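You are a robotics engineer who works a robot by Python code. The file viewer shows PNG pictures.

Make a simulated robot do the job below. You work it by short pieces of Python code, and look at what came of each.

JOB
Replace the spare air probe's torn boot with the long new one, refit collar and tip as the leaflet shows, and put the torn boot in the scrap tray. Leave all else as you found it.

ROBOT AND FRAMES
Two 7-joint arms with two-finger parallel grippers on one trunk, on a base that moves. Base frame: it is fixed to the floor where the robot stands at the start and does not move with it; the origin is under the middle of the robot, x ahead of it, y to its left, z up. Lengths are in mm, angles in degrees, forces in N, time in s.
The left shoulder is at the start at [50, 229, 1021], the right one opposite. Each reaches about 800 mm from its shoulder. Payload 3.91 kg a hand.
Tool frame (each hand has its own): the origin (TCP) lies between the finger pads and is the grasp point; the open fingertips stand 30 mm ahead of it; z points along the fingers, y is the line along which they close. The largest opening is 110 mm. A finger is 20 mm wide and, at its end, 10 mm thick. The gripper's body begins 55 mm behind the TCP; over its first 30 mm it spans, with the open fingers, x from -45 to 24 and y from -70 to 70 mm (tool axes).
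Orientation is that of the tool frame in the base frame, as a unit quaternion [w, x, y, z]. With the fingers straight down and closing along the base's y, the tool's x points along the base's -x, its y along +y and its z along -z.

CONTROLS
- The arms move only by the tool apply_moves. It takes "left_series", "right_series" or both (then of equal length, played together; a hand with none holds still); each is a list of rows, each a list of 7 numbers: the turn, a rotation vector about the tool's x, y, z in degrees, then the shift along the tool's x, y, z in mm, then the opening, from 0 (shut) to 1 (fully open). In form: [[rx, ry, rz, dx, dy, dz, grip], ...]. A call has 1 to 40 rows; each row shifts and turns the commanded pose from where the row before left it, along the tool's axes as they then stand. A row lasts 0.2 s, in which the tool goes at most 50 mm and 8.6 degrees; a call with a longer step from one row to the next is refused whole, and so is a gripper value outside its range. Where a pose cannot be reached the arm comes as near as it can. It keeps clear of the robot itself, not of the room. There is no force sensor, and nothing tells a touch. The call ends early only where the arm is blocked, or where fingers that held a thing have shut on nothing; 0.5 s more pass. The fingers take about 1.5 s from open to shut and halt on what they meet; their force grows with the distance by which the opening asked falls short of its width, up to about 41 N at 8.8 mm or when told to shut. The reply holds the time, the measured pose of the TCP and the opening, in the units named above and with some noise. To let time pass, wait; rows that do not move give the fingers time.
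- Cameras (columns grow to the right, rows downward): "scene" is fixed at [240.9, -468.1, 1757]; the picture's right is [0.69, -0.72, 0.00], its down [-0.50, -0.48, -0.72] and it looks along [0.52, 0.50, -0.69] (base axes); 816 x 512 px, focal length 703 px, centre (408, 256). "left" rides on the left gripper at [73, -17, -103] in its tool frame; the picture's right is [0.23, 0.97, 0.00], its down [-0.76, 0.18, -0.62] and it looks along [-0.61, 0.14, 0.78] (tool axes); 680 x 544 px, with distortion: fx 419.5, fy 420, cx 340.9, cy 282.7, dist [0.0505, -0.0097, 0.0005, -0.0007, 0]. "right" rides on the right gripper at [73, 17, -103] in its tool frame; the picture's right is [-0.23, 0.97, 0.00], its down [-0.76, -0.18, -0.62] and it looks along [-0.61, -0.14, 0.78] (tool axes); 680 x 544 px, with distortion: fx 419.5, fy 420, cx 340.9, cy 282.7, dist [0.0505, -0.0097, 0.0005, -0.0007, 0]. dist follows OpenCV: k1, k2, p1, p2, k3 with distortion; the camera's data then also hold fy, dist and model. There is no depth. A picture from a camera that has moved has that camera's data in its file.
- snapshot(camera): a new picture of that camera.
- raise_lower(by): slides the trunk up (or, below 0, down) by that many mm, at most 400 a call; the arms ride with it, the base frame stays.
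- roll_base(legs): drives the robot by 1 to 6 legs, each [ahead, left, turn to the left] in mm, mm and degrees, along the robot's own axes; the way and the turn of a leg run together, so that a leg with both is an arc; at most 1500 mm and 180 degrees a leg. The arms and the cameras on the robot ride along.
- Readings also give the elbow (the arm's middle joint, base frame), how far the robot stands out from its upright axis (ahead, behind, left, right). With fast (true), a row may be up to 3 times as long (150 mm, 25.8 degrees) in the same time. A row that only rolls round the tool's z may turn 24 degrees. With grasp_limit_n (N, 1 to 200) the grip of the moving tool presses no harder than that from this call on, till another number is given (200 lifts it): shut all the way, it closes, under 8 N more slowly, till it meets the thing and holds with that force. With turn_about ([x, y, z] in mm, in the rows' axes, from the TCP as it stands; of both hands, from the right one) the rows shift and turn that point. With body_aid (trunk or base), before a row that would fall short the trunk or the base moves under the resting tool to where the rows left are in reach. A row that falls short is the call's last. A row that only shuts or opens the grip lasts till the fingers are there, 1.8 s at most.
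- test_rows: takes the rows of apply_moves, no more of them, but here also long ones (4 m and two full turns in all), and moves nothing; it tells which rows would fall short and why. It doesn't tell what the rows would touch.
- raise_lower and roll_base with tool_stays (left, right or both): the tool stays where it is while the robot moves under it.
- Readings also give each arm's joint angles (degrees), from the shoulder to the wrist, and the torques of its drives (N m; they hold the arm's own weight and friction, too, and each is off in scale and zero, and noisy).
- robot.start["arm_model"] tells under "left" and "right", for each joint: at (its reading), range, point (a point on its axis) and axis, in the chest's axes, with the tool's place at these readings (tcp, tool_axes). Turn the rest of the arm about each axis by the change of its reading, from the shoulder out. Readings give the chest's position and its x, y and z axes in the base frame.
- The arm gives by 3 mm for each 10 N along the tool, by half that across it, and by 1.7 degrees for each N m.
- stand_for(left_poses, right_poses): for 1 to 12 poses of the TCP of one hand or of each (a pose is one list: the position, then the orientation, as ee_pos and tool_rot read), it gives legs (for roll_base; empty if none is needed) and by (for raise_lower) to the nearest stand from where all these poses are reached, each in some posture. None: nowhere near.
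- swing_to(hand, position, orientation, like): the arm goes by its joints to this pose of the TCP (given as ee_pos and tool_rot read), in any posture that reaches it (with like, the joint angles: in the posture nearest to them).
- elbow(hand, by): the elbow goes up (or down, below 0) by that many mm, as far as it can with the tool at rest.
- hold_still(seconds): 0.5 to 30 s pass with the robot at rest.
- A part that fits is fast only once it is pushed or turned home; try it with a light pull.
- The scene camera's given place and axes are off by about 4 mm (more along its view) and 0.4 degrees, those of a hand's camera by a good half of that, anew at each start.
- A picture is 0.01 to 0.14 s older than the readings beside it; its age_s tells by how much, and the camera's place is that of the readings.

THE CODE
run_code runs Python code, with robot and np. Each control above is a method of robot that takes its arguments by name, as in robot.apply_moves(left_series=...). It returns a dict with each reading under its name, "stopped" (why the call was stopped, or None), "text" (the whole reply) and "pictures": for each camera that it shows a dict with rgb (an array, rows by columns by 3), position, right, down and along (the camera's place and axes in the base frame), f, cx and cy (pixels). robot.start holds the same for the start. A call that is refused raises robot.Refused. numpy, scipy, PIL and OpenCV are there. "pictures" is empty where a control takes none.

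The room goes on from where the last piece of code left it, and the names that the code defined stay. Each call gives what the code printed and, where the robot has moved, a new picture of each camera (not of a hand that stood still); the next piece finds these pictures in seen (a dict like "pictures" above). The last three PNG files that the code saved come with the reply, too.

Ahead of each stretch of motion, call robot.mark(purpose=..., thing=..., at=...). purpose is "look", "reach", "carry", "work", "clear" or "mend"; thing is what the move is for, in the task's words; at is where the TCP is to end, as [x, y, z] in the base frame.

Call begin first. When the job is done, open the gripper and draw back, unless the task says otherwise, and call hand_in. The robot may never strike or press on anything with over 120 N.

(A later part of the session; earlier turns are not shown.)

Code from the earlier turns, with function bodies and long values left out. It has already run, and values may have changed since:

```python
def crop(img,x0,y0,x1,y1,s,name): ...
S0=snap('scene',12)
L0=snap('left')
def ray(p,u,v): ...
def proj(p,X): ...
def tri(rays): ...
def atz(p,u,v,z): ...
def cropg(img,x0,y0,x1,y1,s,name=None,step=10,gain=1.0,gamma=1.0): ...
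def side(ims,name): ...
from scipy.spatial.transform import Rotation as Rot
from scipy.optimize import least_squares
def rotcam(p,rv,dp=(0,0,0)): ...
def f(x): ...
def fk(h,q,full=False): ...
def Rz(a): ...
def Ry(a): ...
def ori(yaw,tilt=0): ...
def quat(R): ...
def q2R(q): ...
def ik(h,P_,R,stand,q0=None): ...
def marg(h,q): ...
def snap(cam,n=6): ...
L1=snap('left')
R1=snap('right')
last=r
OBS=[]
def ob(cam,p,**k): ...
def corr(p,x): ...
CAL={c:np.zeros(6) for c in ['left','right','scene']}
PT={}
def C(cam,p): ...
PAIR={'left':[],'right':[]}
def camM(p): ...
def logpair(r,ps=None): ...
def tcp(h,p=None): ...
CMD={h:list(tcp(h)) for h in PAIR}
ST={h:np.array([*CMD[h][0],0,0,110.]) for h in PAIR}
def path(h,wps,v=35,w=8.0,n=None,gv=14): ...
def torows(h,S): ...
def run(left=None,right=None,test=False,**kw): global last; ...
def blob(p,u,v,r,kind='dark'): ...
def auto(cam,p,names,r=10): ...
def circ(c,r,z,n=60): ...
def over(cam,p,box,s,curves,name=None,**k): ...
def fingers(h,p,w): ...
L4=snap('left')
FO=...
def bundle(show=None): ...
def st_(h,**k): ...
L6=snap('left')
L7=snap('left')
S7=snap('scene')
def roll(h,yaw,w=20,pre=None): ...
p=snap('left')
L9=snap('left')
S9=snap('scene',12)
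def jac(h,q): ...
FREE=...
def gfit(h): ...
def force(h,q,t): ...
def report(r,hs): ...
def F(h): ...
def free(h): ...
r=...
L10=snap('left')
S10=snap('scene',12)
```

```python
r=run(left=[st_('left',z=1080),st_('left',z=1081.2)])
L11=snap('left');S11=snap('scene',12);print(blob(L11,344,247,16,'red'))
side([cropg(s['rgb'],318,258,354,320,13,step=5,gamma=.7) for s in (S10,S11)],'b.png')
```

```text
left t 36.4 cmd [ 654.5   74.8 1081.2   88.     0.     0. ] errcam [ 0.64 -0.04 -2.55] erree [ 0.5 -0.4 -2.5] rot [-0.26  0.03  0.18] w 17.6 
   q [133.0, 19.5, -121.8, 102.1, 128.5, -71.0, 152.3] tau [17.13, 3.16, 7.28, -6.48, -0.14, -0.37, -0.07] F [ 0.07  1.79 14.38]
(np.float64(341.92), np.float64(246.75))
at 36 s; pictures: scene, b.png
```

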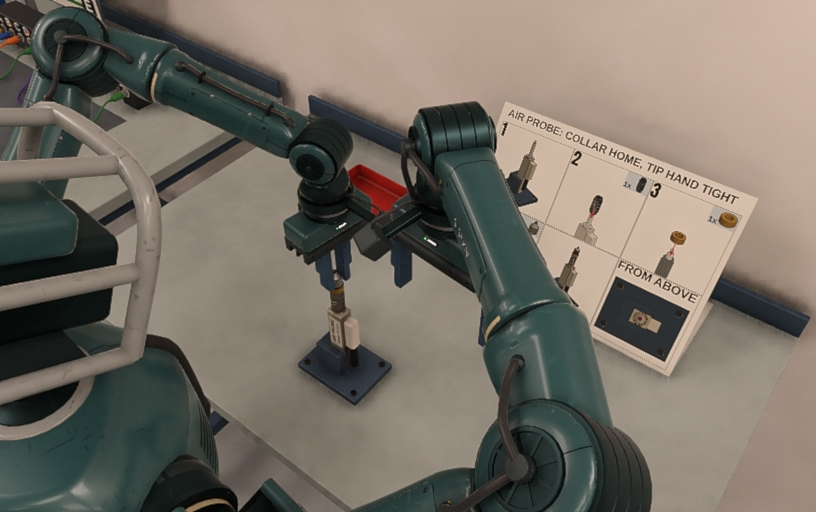

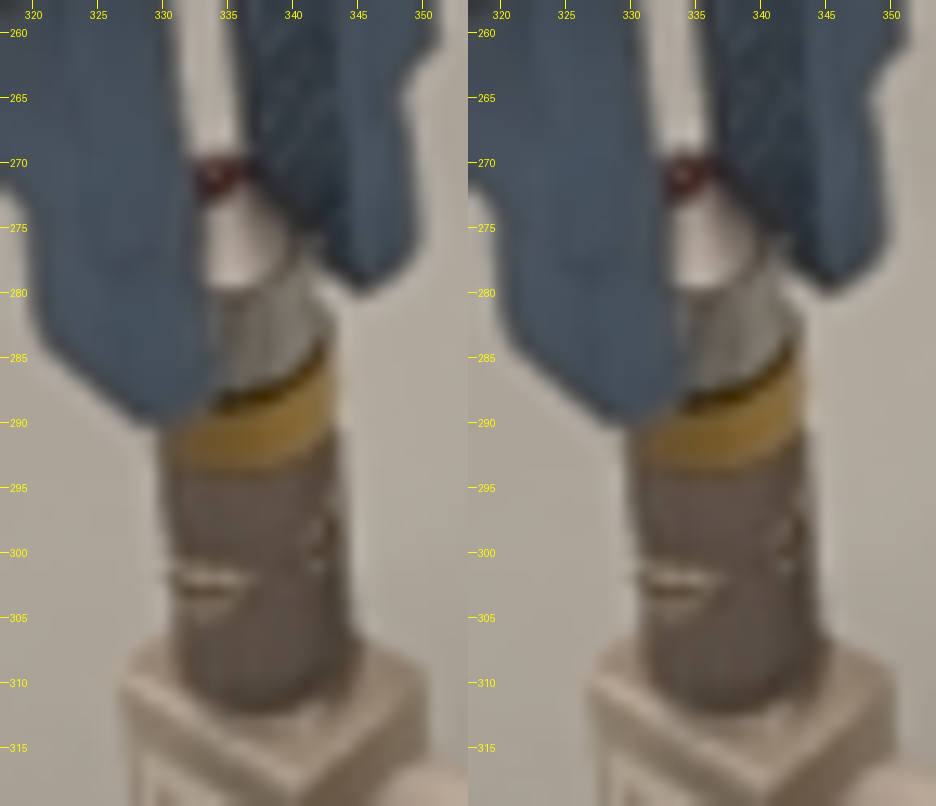

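```python
r=run(left=[st_('left',z=1076.4),st_('left',z=1076.4,w=30)]);free('left')
r=run(left=roll('left',-228,21));free('left')
p=snap('left');bb=blob(p,344,247,16,'red');print(bb);L12=p
assert abs(bb[0]-343)<5 and abs(bb[1]-247.4)<5 and not r['stopped']
r=run(left=roll('left',-120,16,pre=[st_('left',w=0),st_('left',w=0,z=1079.4)]))
for yw in (-16,88):
    if F('left')[2]<3 or r['stopped']: break
    r=run(left=roll('left',yw,16))
L13=snap('left');S13=snap('scene',12);print(blob(L13,344,247,16,'red'))
side([cropg(s['rgb'],318,258,354,320,13,step=5,gamma=.7) for s in (S7,S10,S13)],'b.png')
side([cropg(L12['rgb'],280,120,410,290,5),cropg(L13['rgb'],280,120,410,290,5)],'a.png')
```

```text
left t 37.9 cmd [ 654.5   74.8 1076.4   88.     0.    30. ] errcam [-1.69  0.57  2.1 ] erree [-1.2 -0.6  1.4] rot [-0.17 -0.04  0.11] w 29.6 
   q [133.0, 19.8, -121.7, 102.6, 128.3, -70.9, 152.6] tau [12.67, 1.47, 4.6, -3.54, 0.01, 0.06, 0.0] F [ 0.09 -0.26  0.83]
left t 41.7 cmd [ 654.5   74.8 1076.4 -228.     0.    30. ] errcam [-1.09 -0.28  1.79] erree [-0.8 -0.4  0.7] rot [-0.02  0.21  0.12] w 29.6 
   q [102.7, 26.3, -85.2, 102.2, 103.6, -97.6, -150.8] tau [13.2, -0.12, 6.08, -1.49, -0.01, -0.02, -0.05] F [ 0.01 -0.16 -0.07]
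(np.float64(340.94), np.float64(246.77))
left t 44.7 cmd [ 654.5   74.8 1079.4 -120.     0.     0. ] errcam [ 0.8  -1.13 -1.68] erree [ 0.2 -1.8 -1.8] rot [-0.14  0.2   0.36] w 17.8 
   q [110.9, 26.3, -95.0, 102.1, 109.4, -90.2, -44.7] tau [17.05, 0.84, 7.92, -3.58, -0.17, -0.11, 0.0] F [0.86 0.69 8.98]
left t 46.9 cmd [ 654.5   74.8 1079.4  -16.     0.     0. ] errcam [ 2.43  0.73 -2.53] erree [ 0.7 -0.9 -0.5] rot [-0.08 -0.21  0.25] w 17.8 
   q [119.9, 24.8, -105.9, 102.3, 115.9, -82.3, 56.1] tau [15.81, 1.95, 7.35, -3.4, 0.43, -0.36, 0.03] F [-2.19  1.17  8.54]
left t 49.1 cmd [ 654.5   74.8 1079.4   88.     0.     0. ] errcam [ 1.   -0.41 -1.07] erree [ 0.2 -0.4 -1. ] rot [ 0.14 -0.15  0.58] w 17.8 
   q [133.1, 19.4, -121.8, 102.1, 128.4, -71.2, 152.9] tau [15.56, 0.95, 6.57, -4.81, 0.46, 0.33, 0.0] F [-1.23 -2.28  7.76]
(np.float64(342.4), np.float64(246.72))
at 49 s; pictures: scene, b.png, a.png
```

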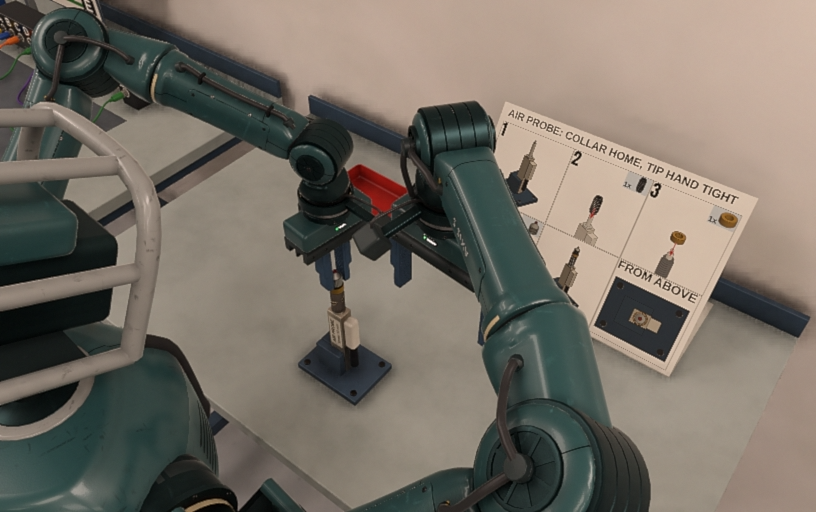

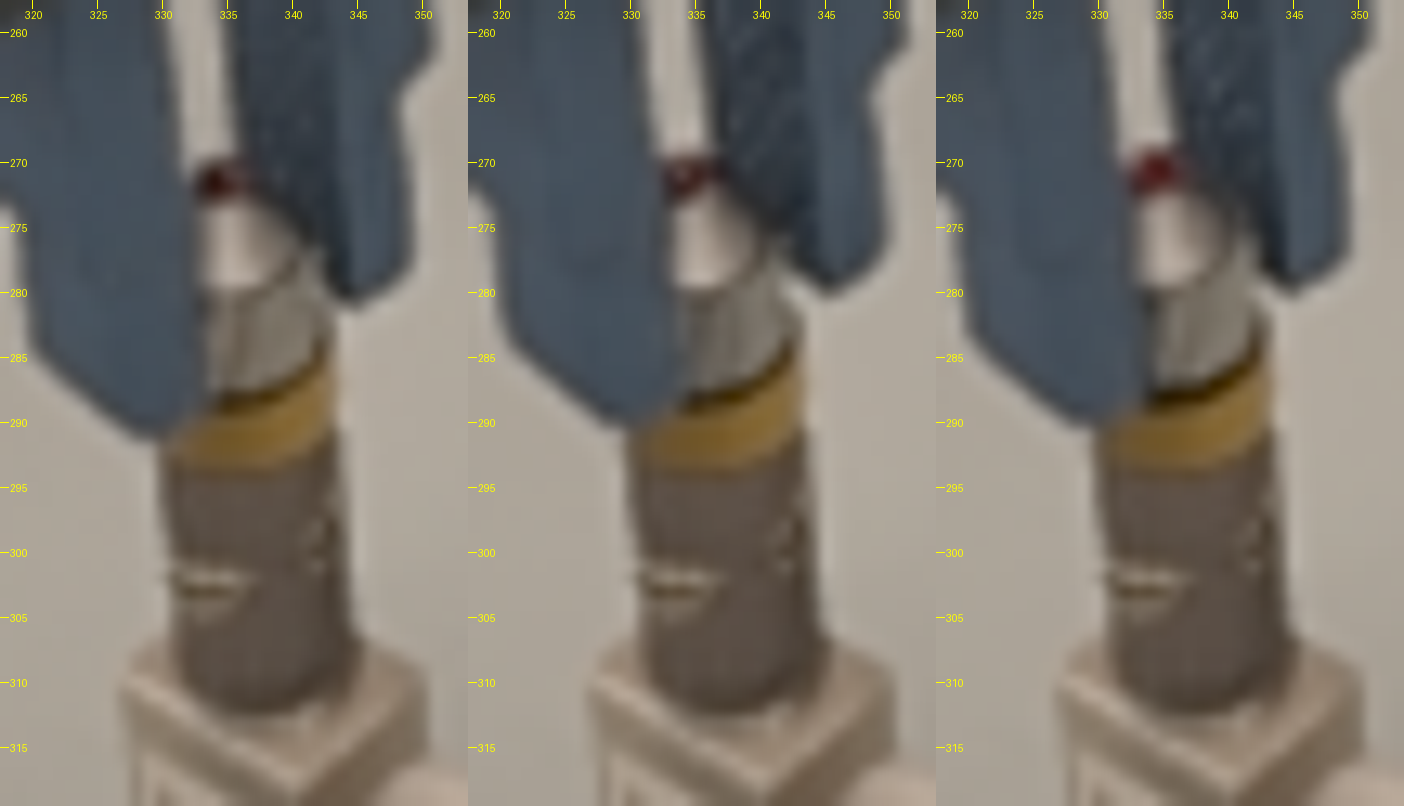

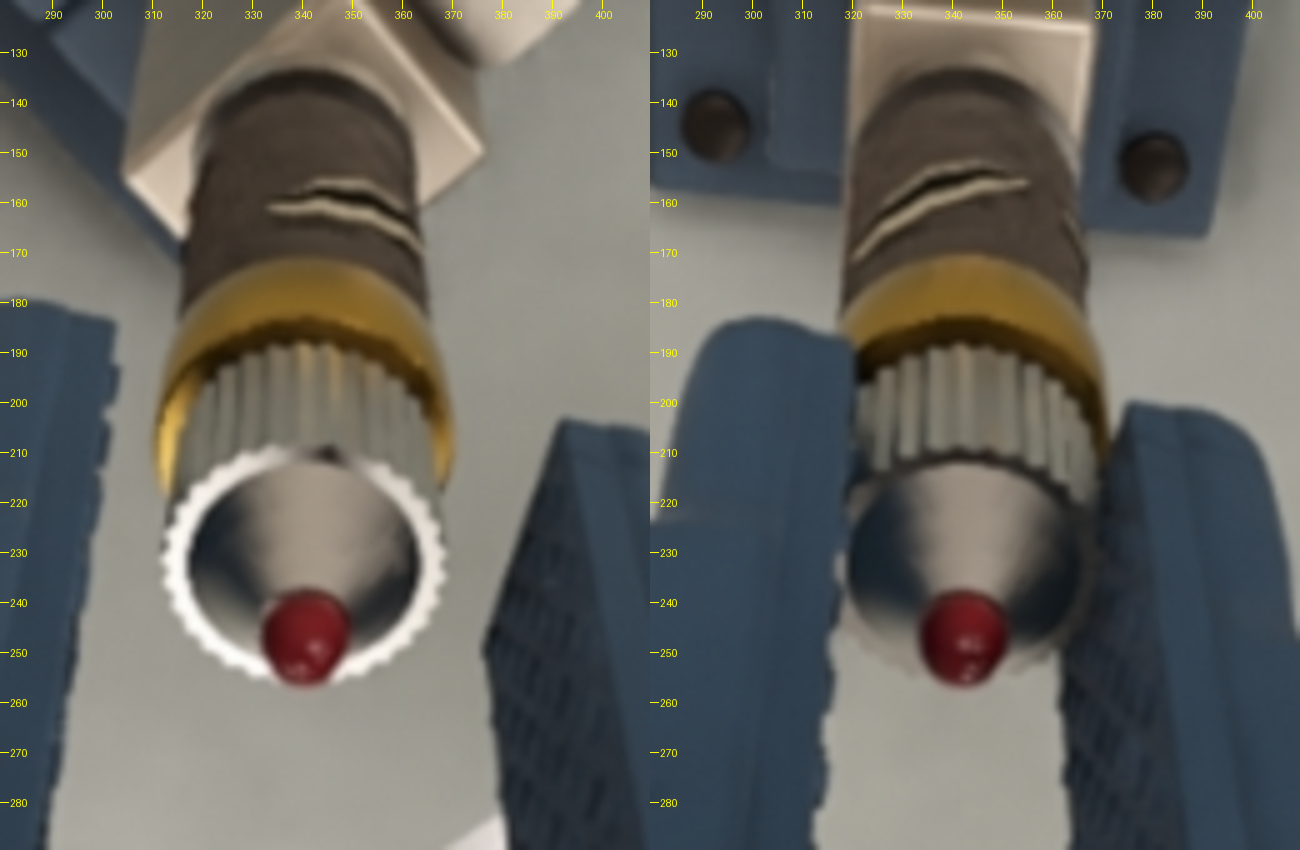

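```python
turned=948
def unstroke(z):
    global turned,r
    r=run(left=roll('left',-228,21,pre=[st_('left',z=z),st_('left',z=z,w=30)]))
    p=snap('left',2);bb=blob(p,344,247,16,'red');print(bb)
    assert abs(bb[0]-343)<6 and abs(bb[1]-247.4)<5 and not r['stopped']
    r=run(left=roll('left',-120,16,pre=[st_('left',w=0),st_('left',w=0,z=z+3)]));turned+=108
    for yw in (-16,88):
        if F('left')[2]<3 or r['stopped']: break
        r=run(left=roll('left',yw,16));turned+=104
    print('turned',turned)
unstroke(1077)
L14=snap('left');S14=snap('scene',12);print(blob(L14,344,247,16,'red'))
side([cropg(s['rgb'],318,258,354,320,13,step=5,gamma=.7) for s in (S10,S13,S14)],'b.png')
side([cropg(L13['rgb'],280,120,410,290,5),cropg(L14['rgb'],280,120,410,290,5)],'a.png')
```

```text
left t 53.4 cmd [ 654.5   74.8 1077.  -228.     0.    30. ] errcam [-0.57 -0.48 -0.15] erree [-0.3 -0.8  1.4] rot [ 0.07 -0.07  0.22] w 30.0 
   q [103.0, 26.2, -85.5, 102.1, 103.7, -97.5, -150.5] tau [13.09, -0.26, 5.95, -1.77, -0.08, -0.06, -0.04] F [ 0.34  0.06 -0.35]
(np.float64(341.57), np.float64(247.29))
left t 56.2 cmd [ 654.5   74.8 1080.  -120.     0.     0. ] errcam [ 1.82 -0.23 -0.55] erree [ 0.5 -0.9 -2.1] rot [-0.11  0.08  0.52] w 17.7 
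   q [111.0, 26.3, -94.8, 102.0, 109.5, -90.6, -44.6] tau [16.71, 1.36, 7.52, -2.72, 0.1, -0.54, 0.05] F [-0.98  2.32  8.54]
left t 58.3 cmd [ 654.5   74.8 1080.   -16.     0.     0. ] errcam [ 1.83  0.   -1.89] erree [ 0.9 -0.7 -1.9] rot [-0.2  -0.16  0.5 ] w 17.7 
   q [120.2, 24.8, -105.9, 102.2, 116.2, -82.3, 56.2] tau [15.94, 1.44, 7.47, -2.79, 0.61, -0.23, -0.01] F [-2.98  0.31  8.28]
left t 60.5 cmd [ 654.5   74.8 1080.    88.     0.     0. ] errcam [ 0.61 -1.23 -0.38] erree [ 0.6 -0.4 -1.6] rot [ 0.03 -0.19  0.38] w 17.7 
   q [133.0, 19.3, -121.8, 102.1, 128.2, -71.2, 152.8] tau [14.68, 0.55, 6.12, -4.2, 0.42, 0.48, 0.02] F [-0.88 -2.86  4.89]
turned 1264
(np.float64(342.02), np.float64(247.59))
at 61 s; pictures: scene, b.png, a.png
```

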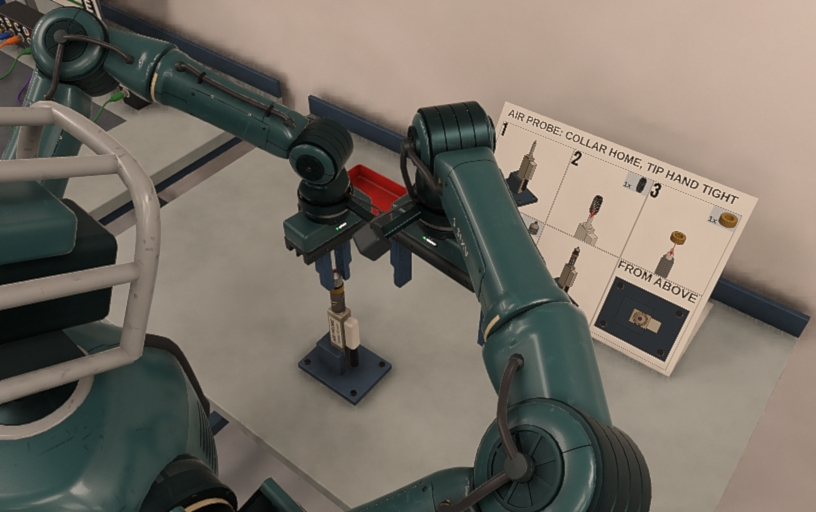

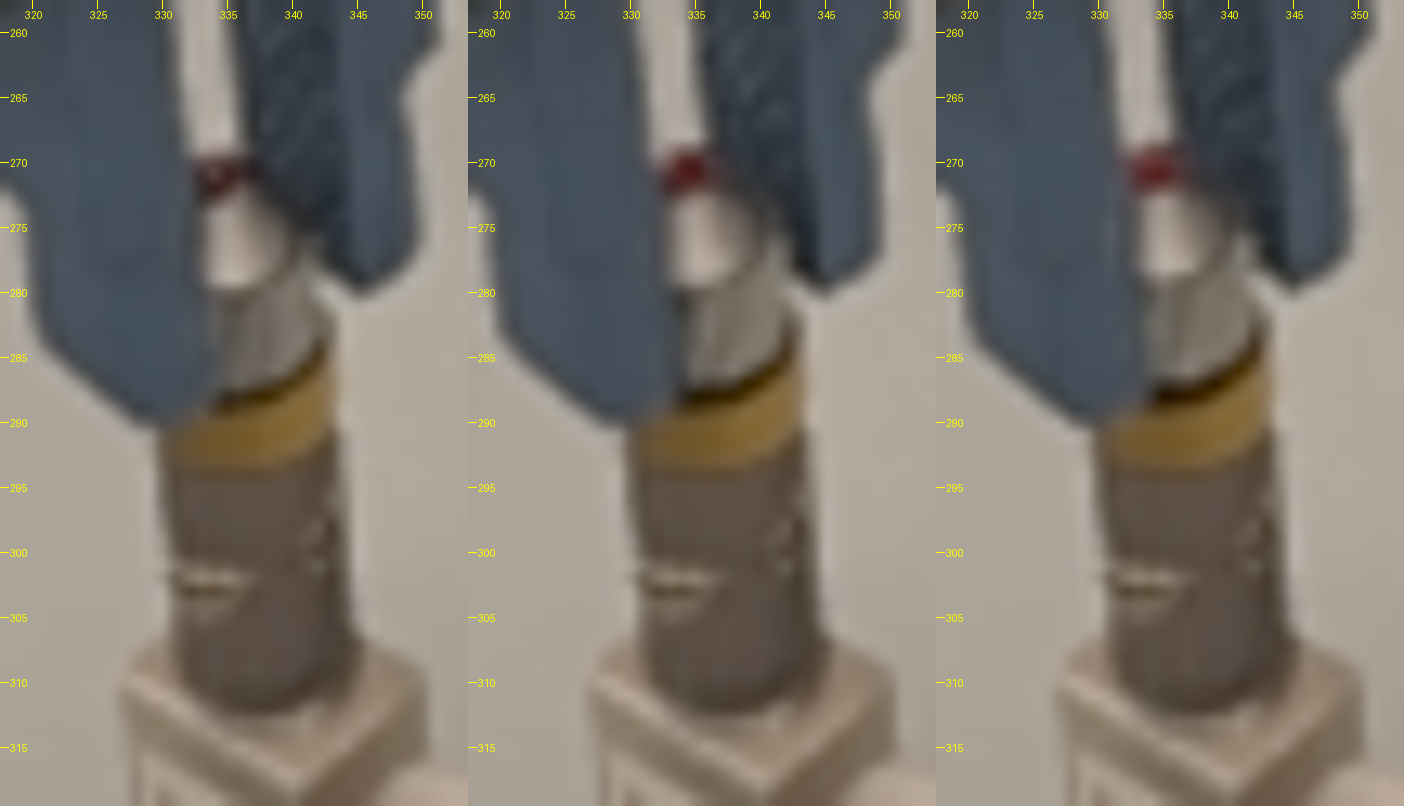

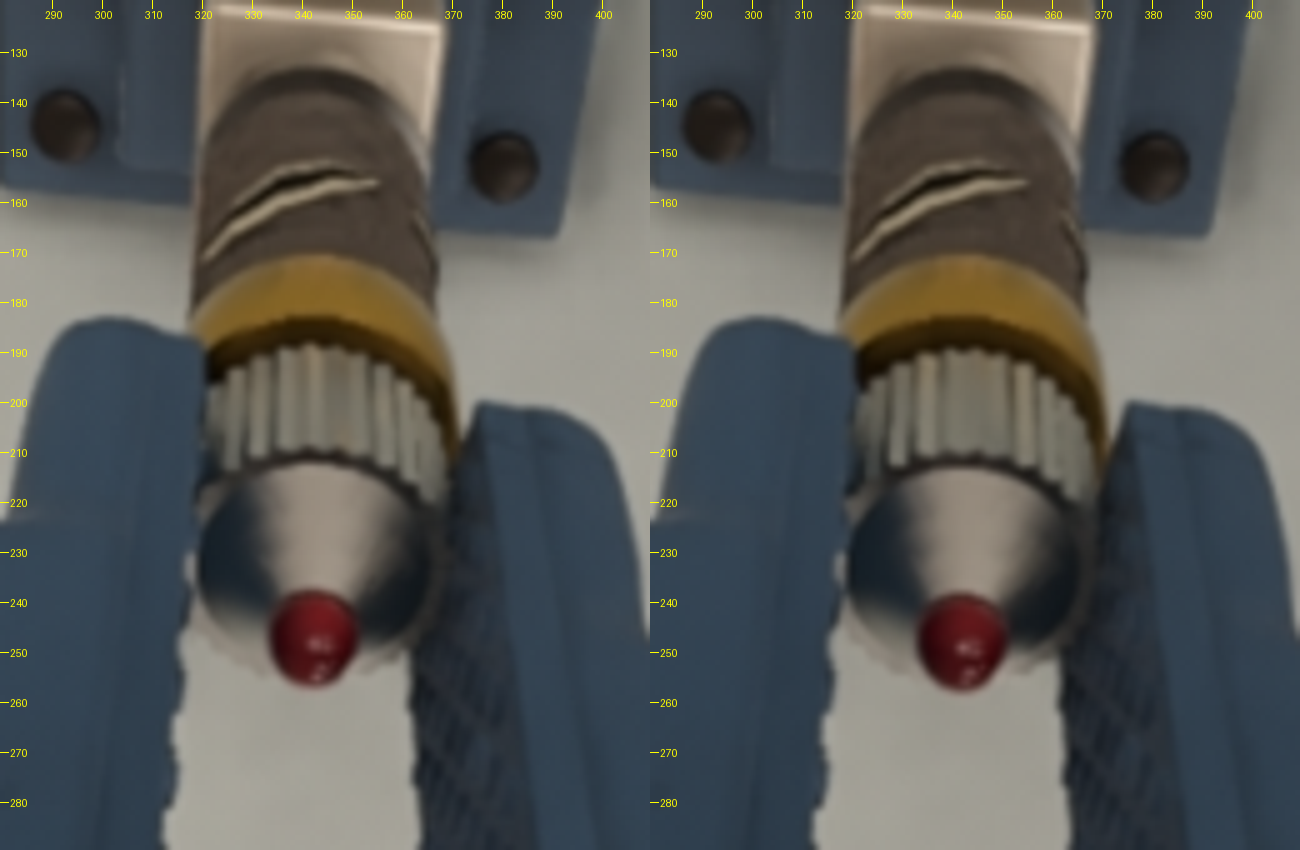

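```python
def unstroke(z):
    global turned,r
    r=run(left=roll('left',-228,21,pre=[st_('left',z=z,x=654.9,y=74.6),st_('left',z=z,x=654.9,y=74.6,w=30)]))
    p=snap('left',2);bb=blob(p,344,247,16,'red');print(bb)
    assert abs(bb[0]-343)<6 and abs(bb[1]-247.4)<5 and not r['stopped']
    r=run(left=roll('left',-120,16,pre=[st_('left',w=0),st_('left',w=0,z=z+3.5)]));turned+=108
    for yw in (-16,88):
        if F('left')[2]<3 or r['stopped']: break
        r=run(left=roll('left',yw,16));turned+=104
    print('turned',turned)
unstroke(1077.6)
L15=snap('left');S15=snap('scene',12);print(blob(L15,344,247,16,'red'))
side([cropg(s['rgb'],318,258,354,320,13,step=5,gamma=.7) for s in (S13,S14,S15)],'b.png')
side([cropg(L14['rgb'],280,120,410,290,5),cropg(L15['rgb'],280,120,410,290,5)],'a.png')
```

```text
left t 64.9 cmd [ 654.9   74.6 1077.6 -228.     0.    30. ] errcam [0.45 0.5  1.99] erree [1.3 0.  1.2] rot [ 0.07  0.12 -0.08] w 29.5 
   q [103.7, 26.2, -86.1, 101.7, 104.3, -97.2, -151.2] tau [13.05, -0.22, 5.97, -1.78, 0.07, -0.01, 0.01] F [-0.22 -0.24 -0.3 ]
(np.float64(342.75), np.float64(248.31))
left t 67.9 cmd [ 654.9   74.6 1081.1 -120.     0.     0. ] errcam [ 1.09  0.98 -0.72] erree [ 1.1  0.3 -2.2] rot [-0.17  0.09  0.29] w 17.8 
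   q [111.0, 26.3, -94.8, 102.0, 109.4, -90.5, -44.8] tau [16.85, 1.19, 8.1, -3.77, -0.15, 0.03, 0.0] F [1.02 0.13 9.04]
left t 70.1 cmd [ 654.9   74.6 1081.1  -16.     0.     0. ] errcam [-0.4   0.06  1.62] erree [1.  0.9 2.1] rot [ 0.09 -0.05  0.34] w 17.8 
   q [120.4, 24.5, -105.8, 101.7, 116.5, -82.9, 55.9] tau [12.88, 0.19, 5.39, -3.07, 0.03, -0.05, -0.09] F [-0.06  0.03  0.15]
turned 1476
(np.float64(341.69), np.float64(248.24))
at 70 s; pictures: scene, left, b.png, a.png
```

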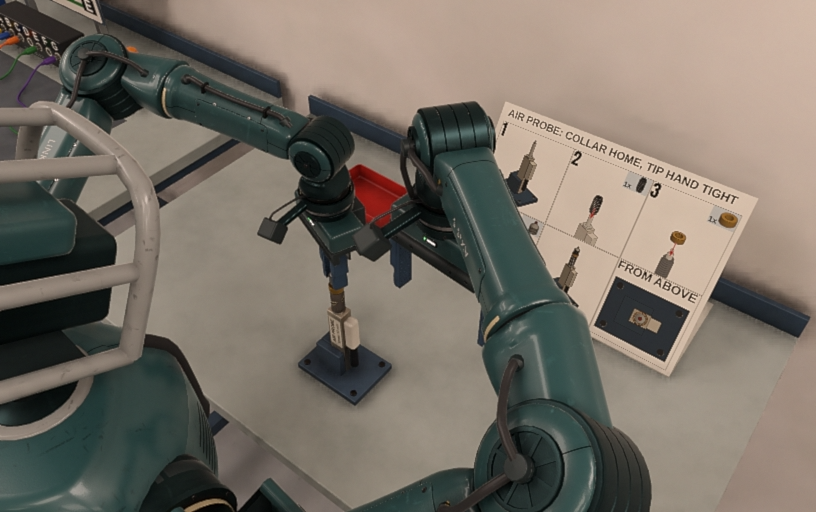

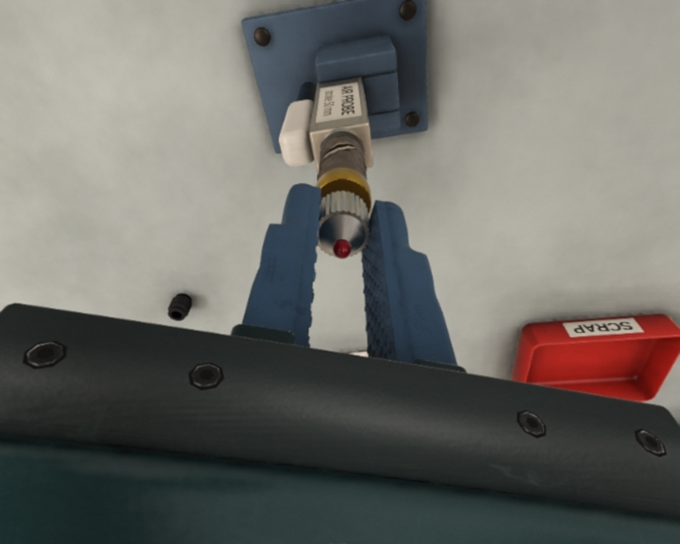

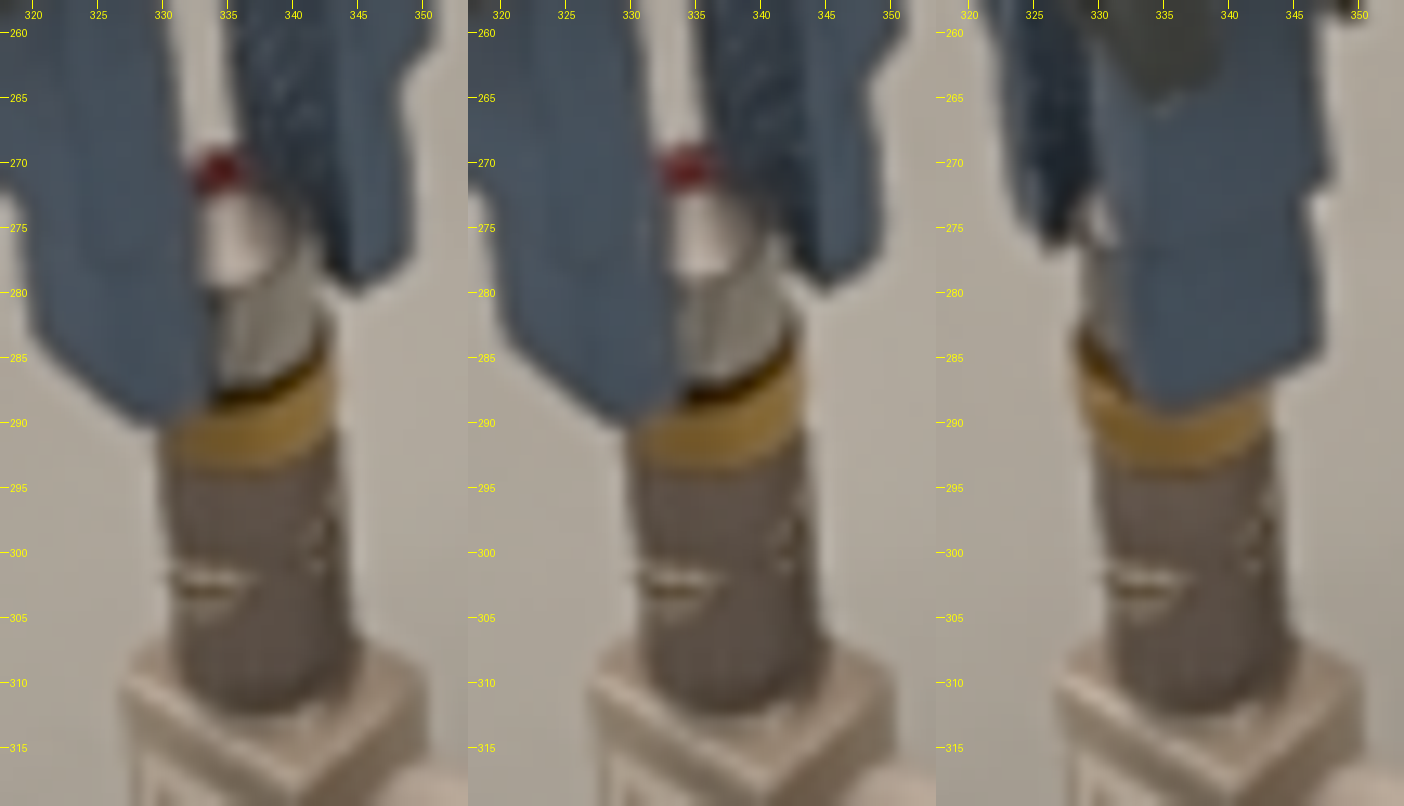

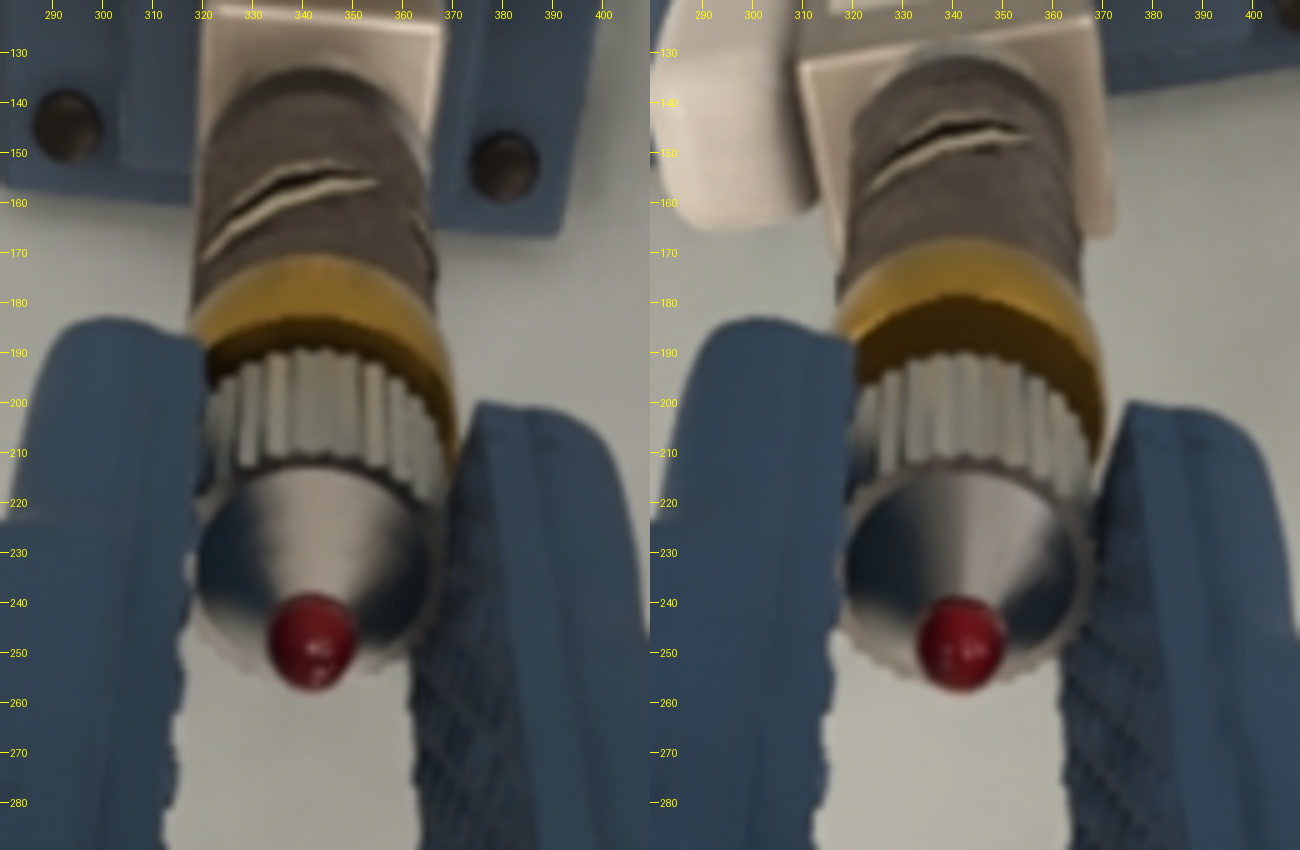

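```python
free('left')
robot.mark(purpose="carry",thing="probe tip",at=[690,240,885])
r=run(left=path('left',[[654.9,74.6,1098,-16,0,0],[656,82,1110,-16,0,0],[664,120,1112,-10,0,0]],v=16))
L16=snap('left');S16=snap('scene',12);print(blob(L16,344,247,16,'red'))
cropg(S16['rgb'],295,215,365,325,10,'b.png',gamma=.7)
cropg(L16['rgb'],190,60,410,290,5,'a.png',gamma=.8)
side([cropg(S0['rgb'],340,385,370,415,20,step=5),cropg(L0['rgb'],162,248,192,278,20,step=5)],'c.png')
```

```text
left t 71.9 cmd [ 664.  120. 1112.  -10.    0.    0.] errcam [-0.89  1.3   0.42] erree [-1.5  1.9  0.6] rot [0.18 0.2  0.42] w 17.8 
   q [124.0, 31.3, -106.1, 101.3, 118.7, -87.6, 55.5] tau [12.19, 0.5, 5.51, -2.68, -0.05, 0.07, -0.03] F [ 0.33 -0.18 -0.37]
(np.float64(341.64), np.float64(248.17))
at 72 s; pictures: scene, left, b.png, a.png, c.png
```

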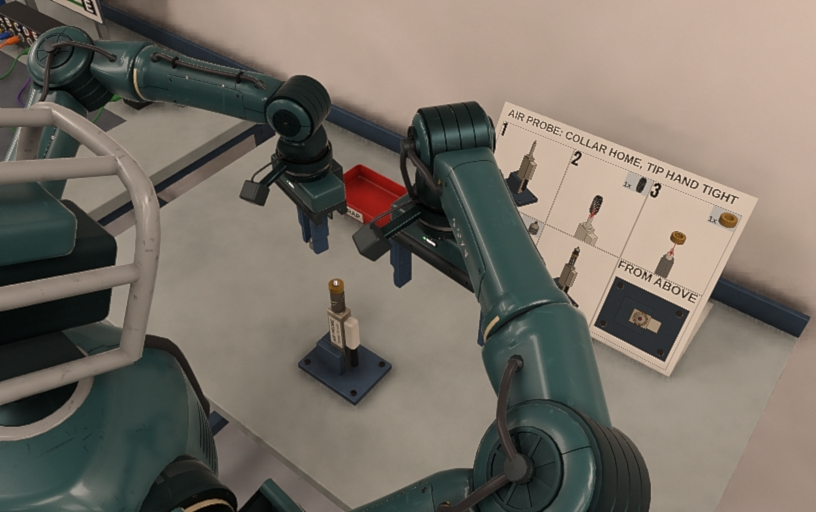

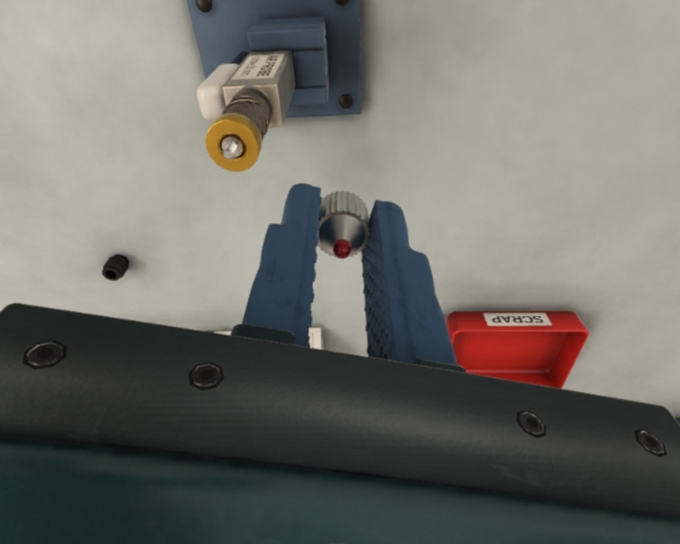

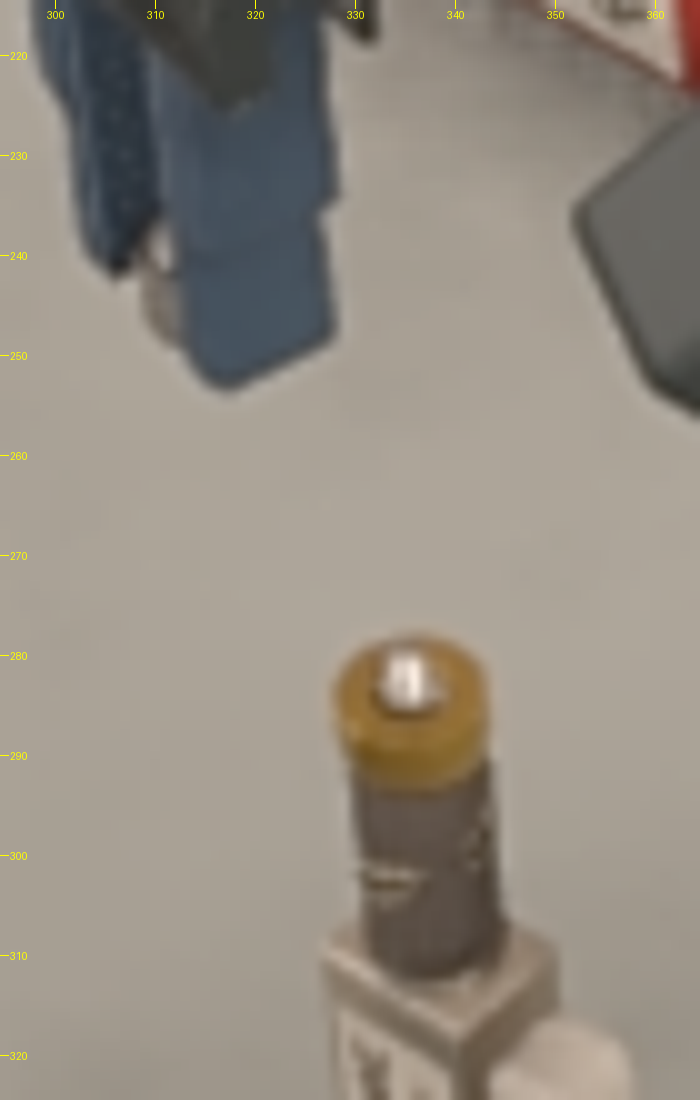

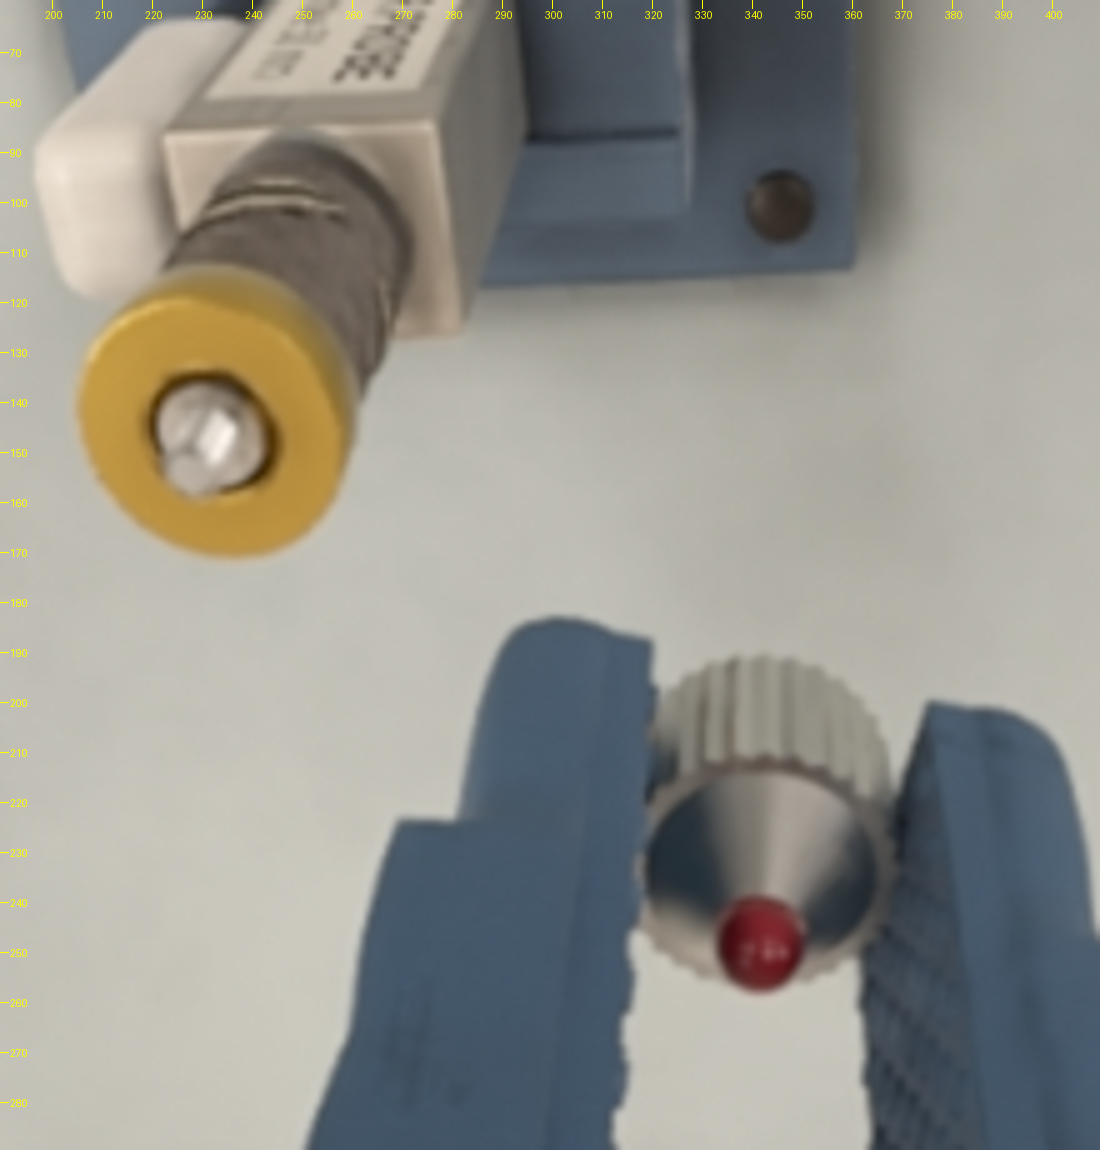

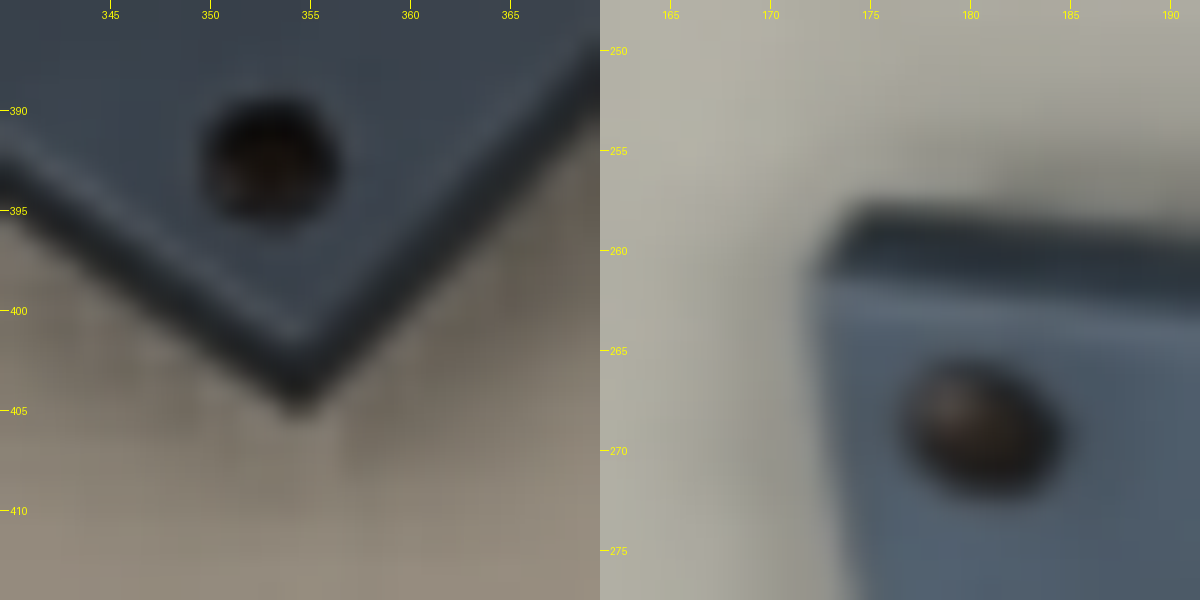

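```python
def autob(cam,p,r=13):
    for n in ['NR','NL','FR','FL']:
        uv=proj(C(cam,p),PT[n])[0]
        if not(12<uv[0]<668 and 12<uv[1]<300): continue
        b=blob(p,*uv,r,'bolt')
        ring=[p['rgb'][int(b[1]+11*np.sin(t)),int(b[0]+11*np.cos(t))] for t in np.linspace(0,6.28,16)]
        ok=all(c[2]>c[0]+6 for c in ring) and p['rgb'][int(b[1]),int(b[0])][0]>=p['rgb'][int(b[1]),int(b[0])][2]
        if ok and np.hypot(*(np.array(b)-uv))<6: ob(cam,p,**{n:b});print(n,np.array(b)-uv,end='; ')
    print()
for p in (L6,L7,L9,L10,L12,L13,L15,L16): autob('left',p)
ob('scene',S0,pb=(354.5,405.7,.5),pt=(354.3,402.2,.5));ob('left',L0,pb=(173.8,257.3,.5),pt=(171.6,261.2,.5))
ob('left',L16,ctop=(232,145.3,.5),stud=(228.3,153.7,.6),cNL=(276.3,84.4,.7),cNR=(222.7,87.3,.7))
ob('scene',S0,ctop=(335.6,283.7,.4),stud=(335.1,279.6,.5))
ob('left',L15,cNL=(368,122.5,.8),cNR=(309.7,132.3,.7))
def pj(p,M,pos,X):
    c=(X-pos)@M;x=c[:,:2]/c[:,2:]
    if 'dist' in p:
        k1,k2,p1,p2,_=p['dist'];r2=(x**2).sum(1);a,b=x.T
        x=np.c_[a*(1+k1*r2+k2*r2**2)+2*p1*a*b+p2*(r2+2*a*a),b*(1+k1*r2+k2*r2**2)+p1*(r2+2*b*b)+2*p2*a*b]
    return x*[p['f'],p.get('fy',p['f'])]+[p['cx'],p['cy']]
VN={}
def vkey(c,p): return (c,)+tuple(np.round(p['position'],2))+tuple(np.round(p['along'],4))
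def bundle(show=None):
    names=sorted({o[2] for o in OBS if sum(o2[2]==o[2] for o2 in OBS)>1});N=len(names)
    V={}
    for o in OBS:
        if o[2] in names: V.setdefault(vkey(o[0],o[1]),[]).append(o)
    keys=list(V);ci={c:i for i,c in enumerate(CAL)}
    D=[(V[k][0][0],V[k][0][1],camM(V[k][0][1]),[names.index(o[2]) for o in V[k]],np.array([o[3] for o in V[k]]),np.array([[o[4]] for o in V[k]])) for k in keys]
    x0=np.concatenate([CAL[c] for c in CAL]+[tri([ray(o[1],*o[3]) for o in OBS if o[2]==n])[0] for n in names]+[np.zeros(6*len(keys)),[9.5,0,30]])
    TT=[(*tcp(o[0],o[1]),camM(o[1])) for o in FO]
    def f(x):
        X=x[18:18+3*N].reshape(-1,3);vn=x[18+3*N:-3].reshape(-1,6);cal=x[:18].reshape(3,6)
        Rc=Rot.from_rotvec(np.radians(cal[:,:3])).as_matrix();Rv=Rot.from_rotvec(np.radians(vn[:,:3])).as_matrix();r=[]
        for j,(c,p,M,idx,uv,s) in enumerate(D):
            r.append(((pj(p,Rv[j]@M@Rc[ci[c]],p['position']+M@cal[ci[c],3:]+vn[j,3:],X[idx])-uv)/s).ravel())
        hw,dy,zt=x[-3:]
        for (c,p,w,sx,sy,uv),(t,R,M) in zip(FO,TT):
            r.append((pj(p,M@Rc[ci[c]],p['position']+M@cal[ci[c],3:],(t+R@[sx*hw,sy*(w/2+dy),zt])[None])[0]-uv)/.7)
        return np.concatenate(r+[x[:18]/np.array([.2]*3+[2]*3+[.2]*3+[2]*3+[.35]*3+[3,3,6]),(vn/[.08,.08,.08,.8,.8,.8]).ravel(),[(zt-30)/.3]])
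    s=least_squares(f,x0);x=s.x;sd=np.sqrt(np.diag(np.linalg.inv(s.jac.T@s.jac)))
    for c in CAL: CAL[c]=x[6*ci[c]:6*ci[c]+6];print(c,CAL[c])
    for i,n in enumerate(names):
        PT[n]=x[18+3*i:21+3*i]
        if show is None or n in show: print(n,PT[n],sd[18+3*i:21+3*i])
    for k,v in zip(keys,x[18+3*N:-3].reshape(-1,6)): VN[k]=v
    no=2*sum(len(v) for v in V.values());print('rms',np.sqrt((s.fun[:no]**2).mean()),np.abs(s.fun[:no]).max(),'finger',x[-3:],'viewnoise',np.sqrt((np.array(list(VN.values()))**2).mean(0)))
def C(cam,p):
    q=corr(p,CAL[cam]);v=VN.get(vkey(cam,p))
    return q if v is None else rotcam(q,np.radians(v[:3]),v[3:])
bundle()
def toolray(h,uv,z):
    p=L1 if h=='left' else R1
    t,R=tcp(h,p);o,d=ray(corr(p,CAL[h]),*uv);o=R.T@(o-t);d=R.T@d;return o+d*(z-o[2])/d[2]
print(toolray('left',(341.7,248.2),10))
for p in (L4,L6,L7,L9,L10,L13,L15): print(tcp('left',p)[0]+VN[vkey('left',p)][3:])
```

```text
FR [-0.26 -0.49]; 
NL [ 0.75 -1.42]; FL [ 0.46 -0.73]; 
FR [-0.24 -0.04]; 
NL [-0.45 -0.5 ]; FL [-0.41  0.22]; 
NR [0.71 1.75]; FL [0.52 2.07]; 
NL [-0.54 -1.47]; FL [-0.74 -0.59]; 
NR [-0.26 -0.99]; FL [ 0.27 -0.28]; 
FL [0.75 0.59]; 
left [-0.08 -0.02 -0.07  0.34 -1.06 -0.41]
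right [ 0.02  0.07 -0.02 -0.04  0.09 -2.43]
scene [-0.35 -0.26 -0.08 -0.79  1.3   1.62]
FL [683.41 126.05 861.74] [0.32 0.34 1.2 ]
FR [693.93  30.49 861.58] [0.43 0.38 1.22]
NL [615.96 118.41 861.76] [0.32 0.33 1.11]
NR [626.3   22.97 861.73] [0.32 0.35 1.14]
ball [ 654.73   74.65 1065.48] [0.33 0.34 0.66]
boot [ 652.42 -265.24  887.85] [0.67 0.86 1.45]
cNL [643.55  87.13 987.42] [0.55 0.38 1.49]
cNR [646.65  60.28 987.71] [0.42 0.37 1.07]
ctop [ 654.75   74.65 1041.88] [0.55 0.42 1.12]
lbBL [642.47  84.38 918.79] [1.39 0.73 2.48]
lbBR [644.9   62.42 919.14] [0.55 0.47 1.3 ]
pb [616.88  10.56 850.05] [0.95 0.64 1.66]
pt [617.03  10.43 859.27] [0.94 0.63 1.62]
rim [ 654.83   74.71 1056.7 ] [0.33 0.34 0.7 ]
sboot [ 862.47 -100.13  872.  ] [0.96 0.69 1.54]
stud [ 655.03   74.77 1050.11] [0.61 0.45 1.22]
rms 0.2492745549110171 0.8636991597428789 finger [ 9.7   0.76 30.02] viewnoise [0.02 0.02 0.01 0.31 0.28 0.22]
[ 0.34 -0.12 10.  ]
[ 654.66   75.85 1075.13]
[ 654.57   73.64 1074.36]
[ 655.23   75.09 1076.55]
[ 655.16   74.65 1078.15]
[ 655.09   74.53 1078.6 ]
[ 655.13   74.77 1078.34]
[ 655.09   74.56 1082.5 ]
at 72 s; pictures: none, as the robot has not moved
```

```python
ax=np.array([654.8,74.7])
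SL=path('left',[[682,225,1050,0,0,0],[690,255,950,0,0,0],[690,255,889,0,0,0]],n=12)
SR=path('right',[[645,10,1170,0,0,60],[*ax,1095,0,0,40]],n=12)
run(left=SL,right=SR,test=True)
r=run(left=SL,right=SR);free('left');free('right')
L17=snap('left');R2=snap('right')
cs=[circ(ax,10.8,1042),circ(ax,2,1050),circ(ax,10.8,1034)]
over('right',R2,(230,70,460,290),5,cs+fingers('right',R2,r['right_gripper_width']),'a.png',gamma=.8)
```

```text
12 rows: every row is in reach
left t 74.8 cmd [690. 255. 889.   0.   0.   0.] errcam [-0.73  0.77  1.7 ] erree [-1.3 -0.4  2.5] rot [-0.16  0.03  0.33] w 17.8 
   q [104.4, 48.2, -123.6, 104.2, 94.3, -65.6, 52.4] tau [13.16, -0.55, 5.54, -0.45, 0.04, -0.07, -0.01] F [-0.36  0.2   0.94]
right t 74.8 cmd [ 654.8   74.7 1095.     0.     0.    40. ] errcam [-1.13 -0.5  -0.66] erree [-1.9  0.1 -0.9] rot [-0.03  0.16  0.02] w 41.1 
   q [126.9, 0.0, -111.9, 83.1, -49.4, 77.2, -109.0] tau [13.57, 3.36, 5.02, -1.9, -0.12, 0.04, 0.11] F [-0.1   0.12 -0.23]
at 75 s; pictures: scene, right, left, a.png
```

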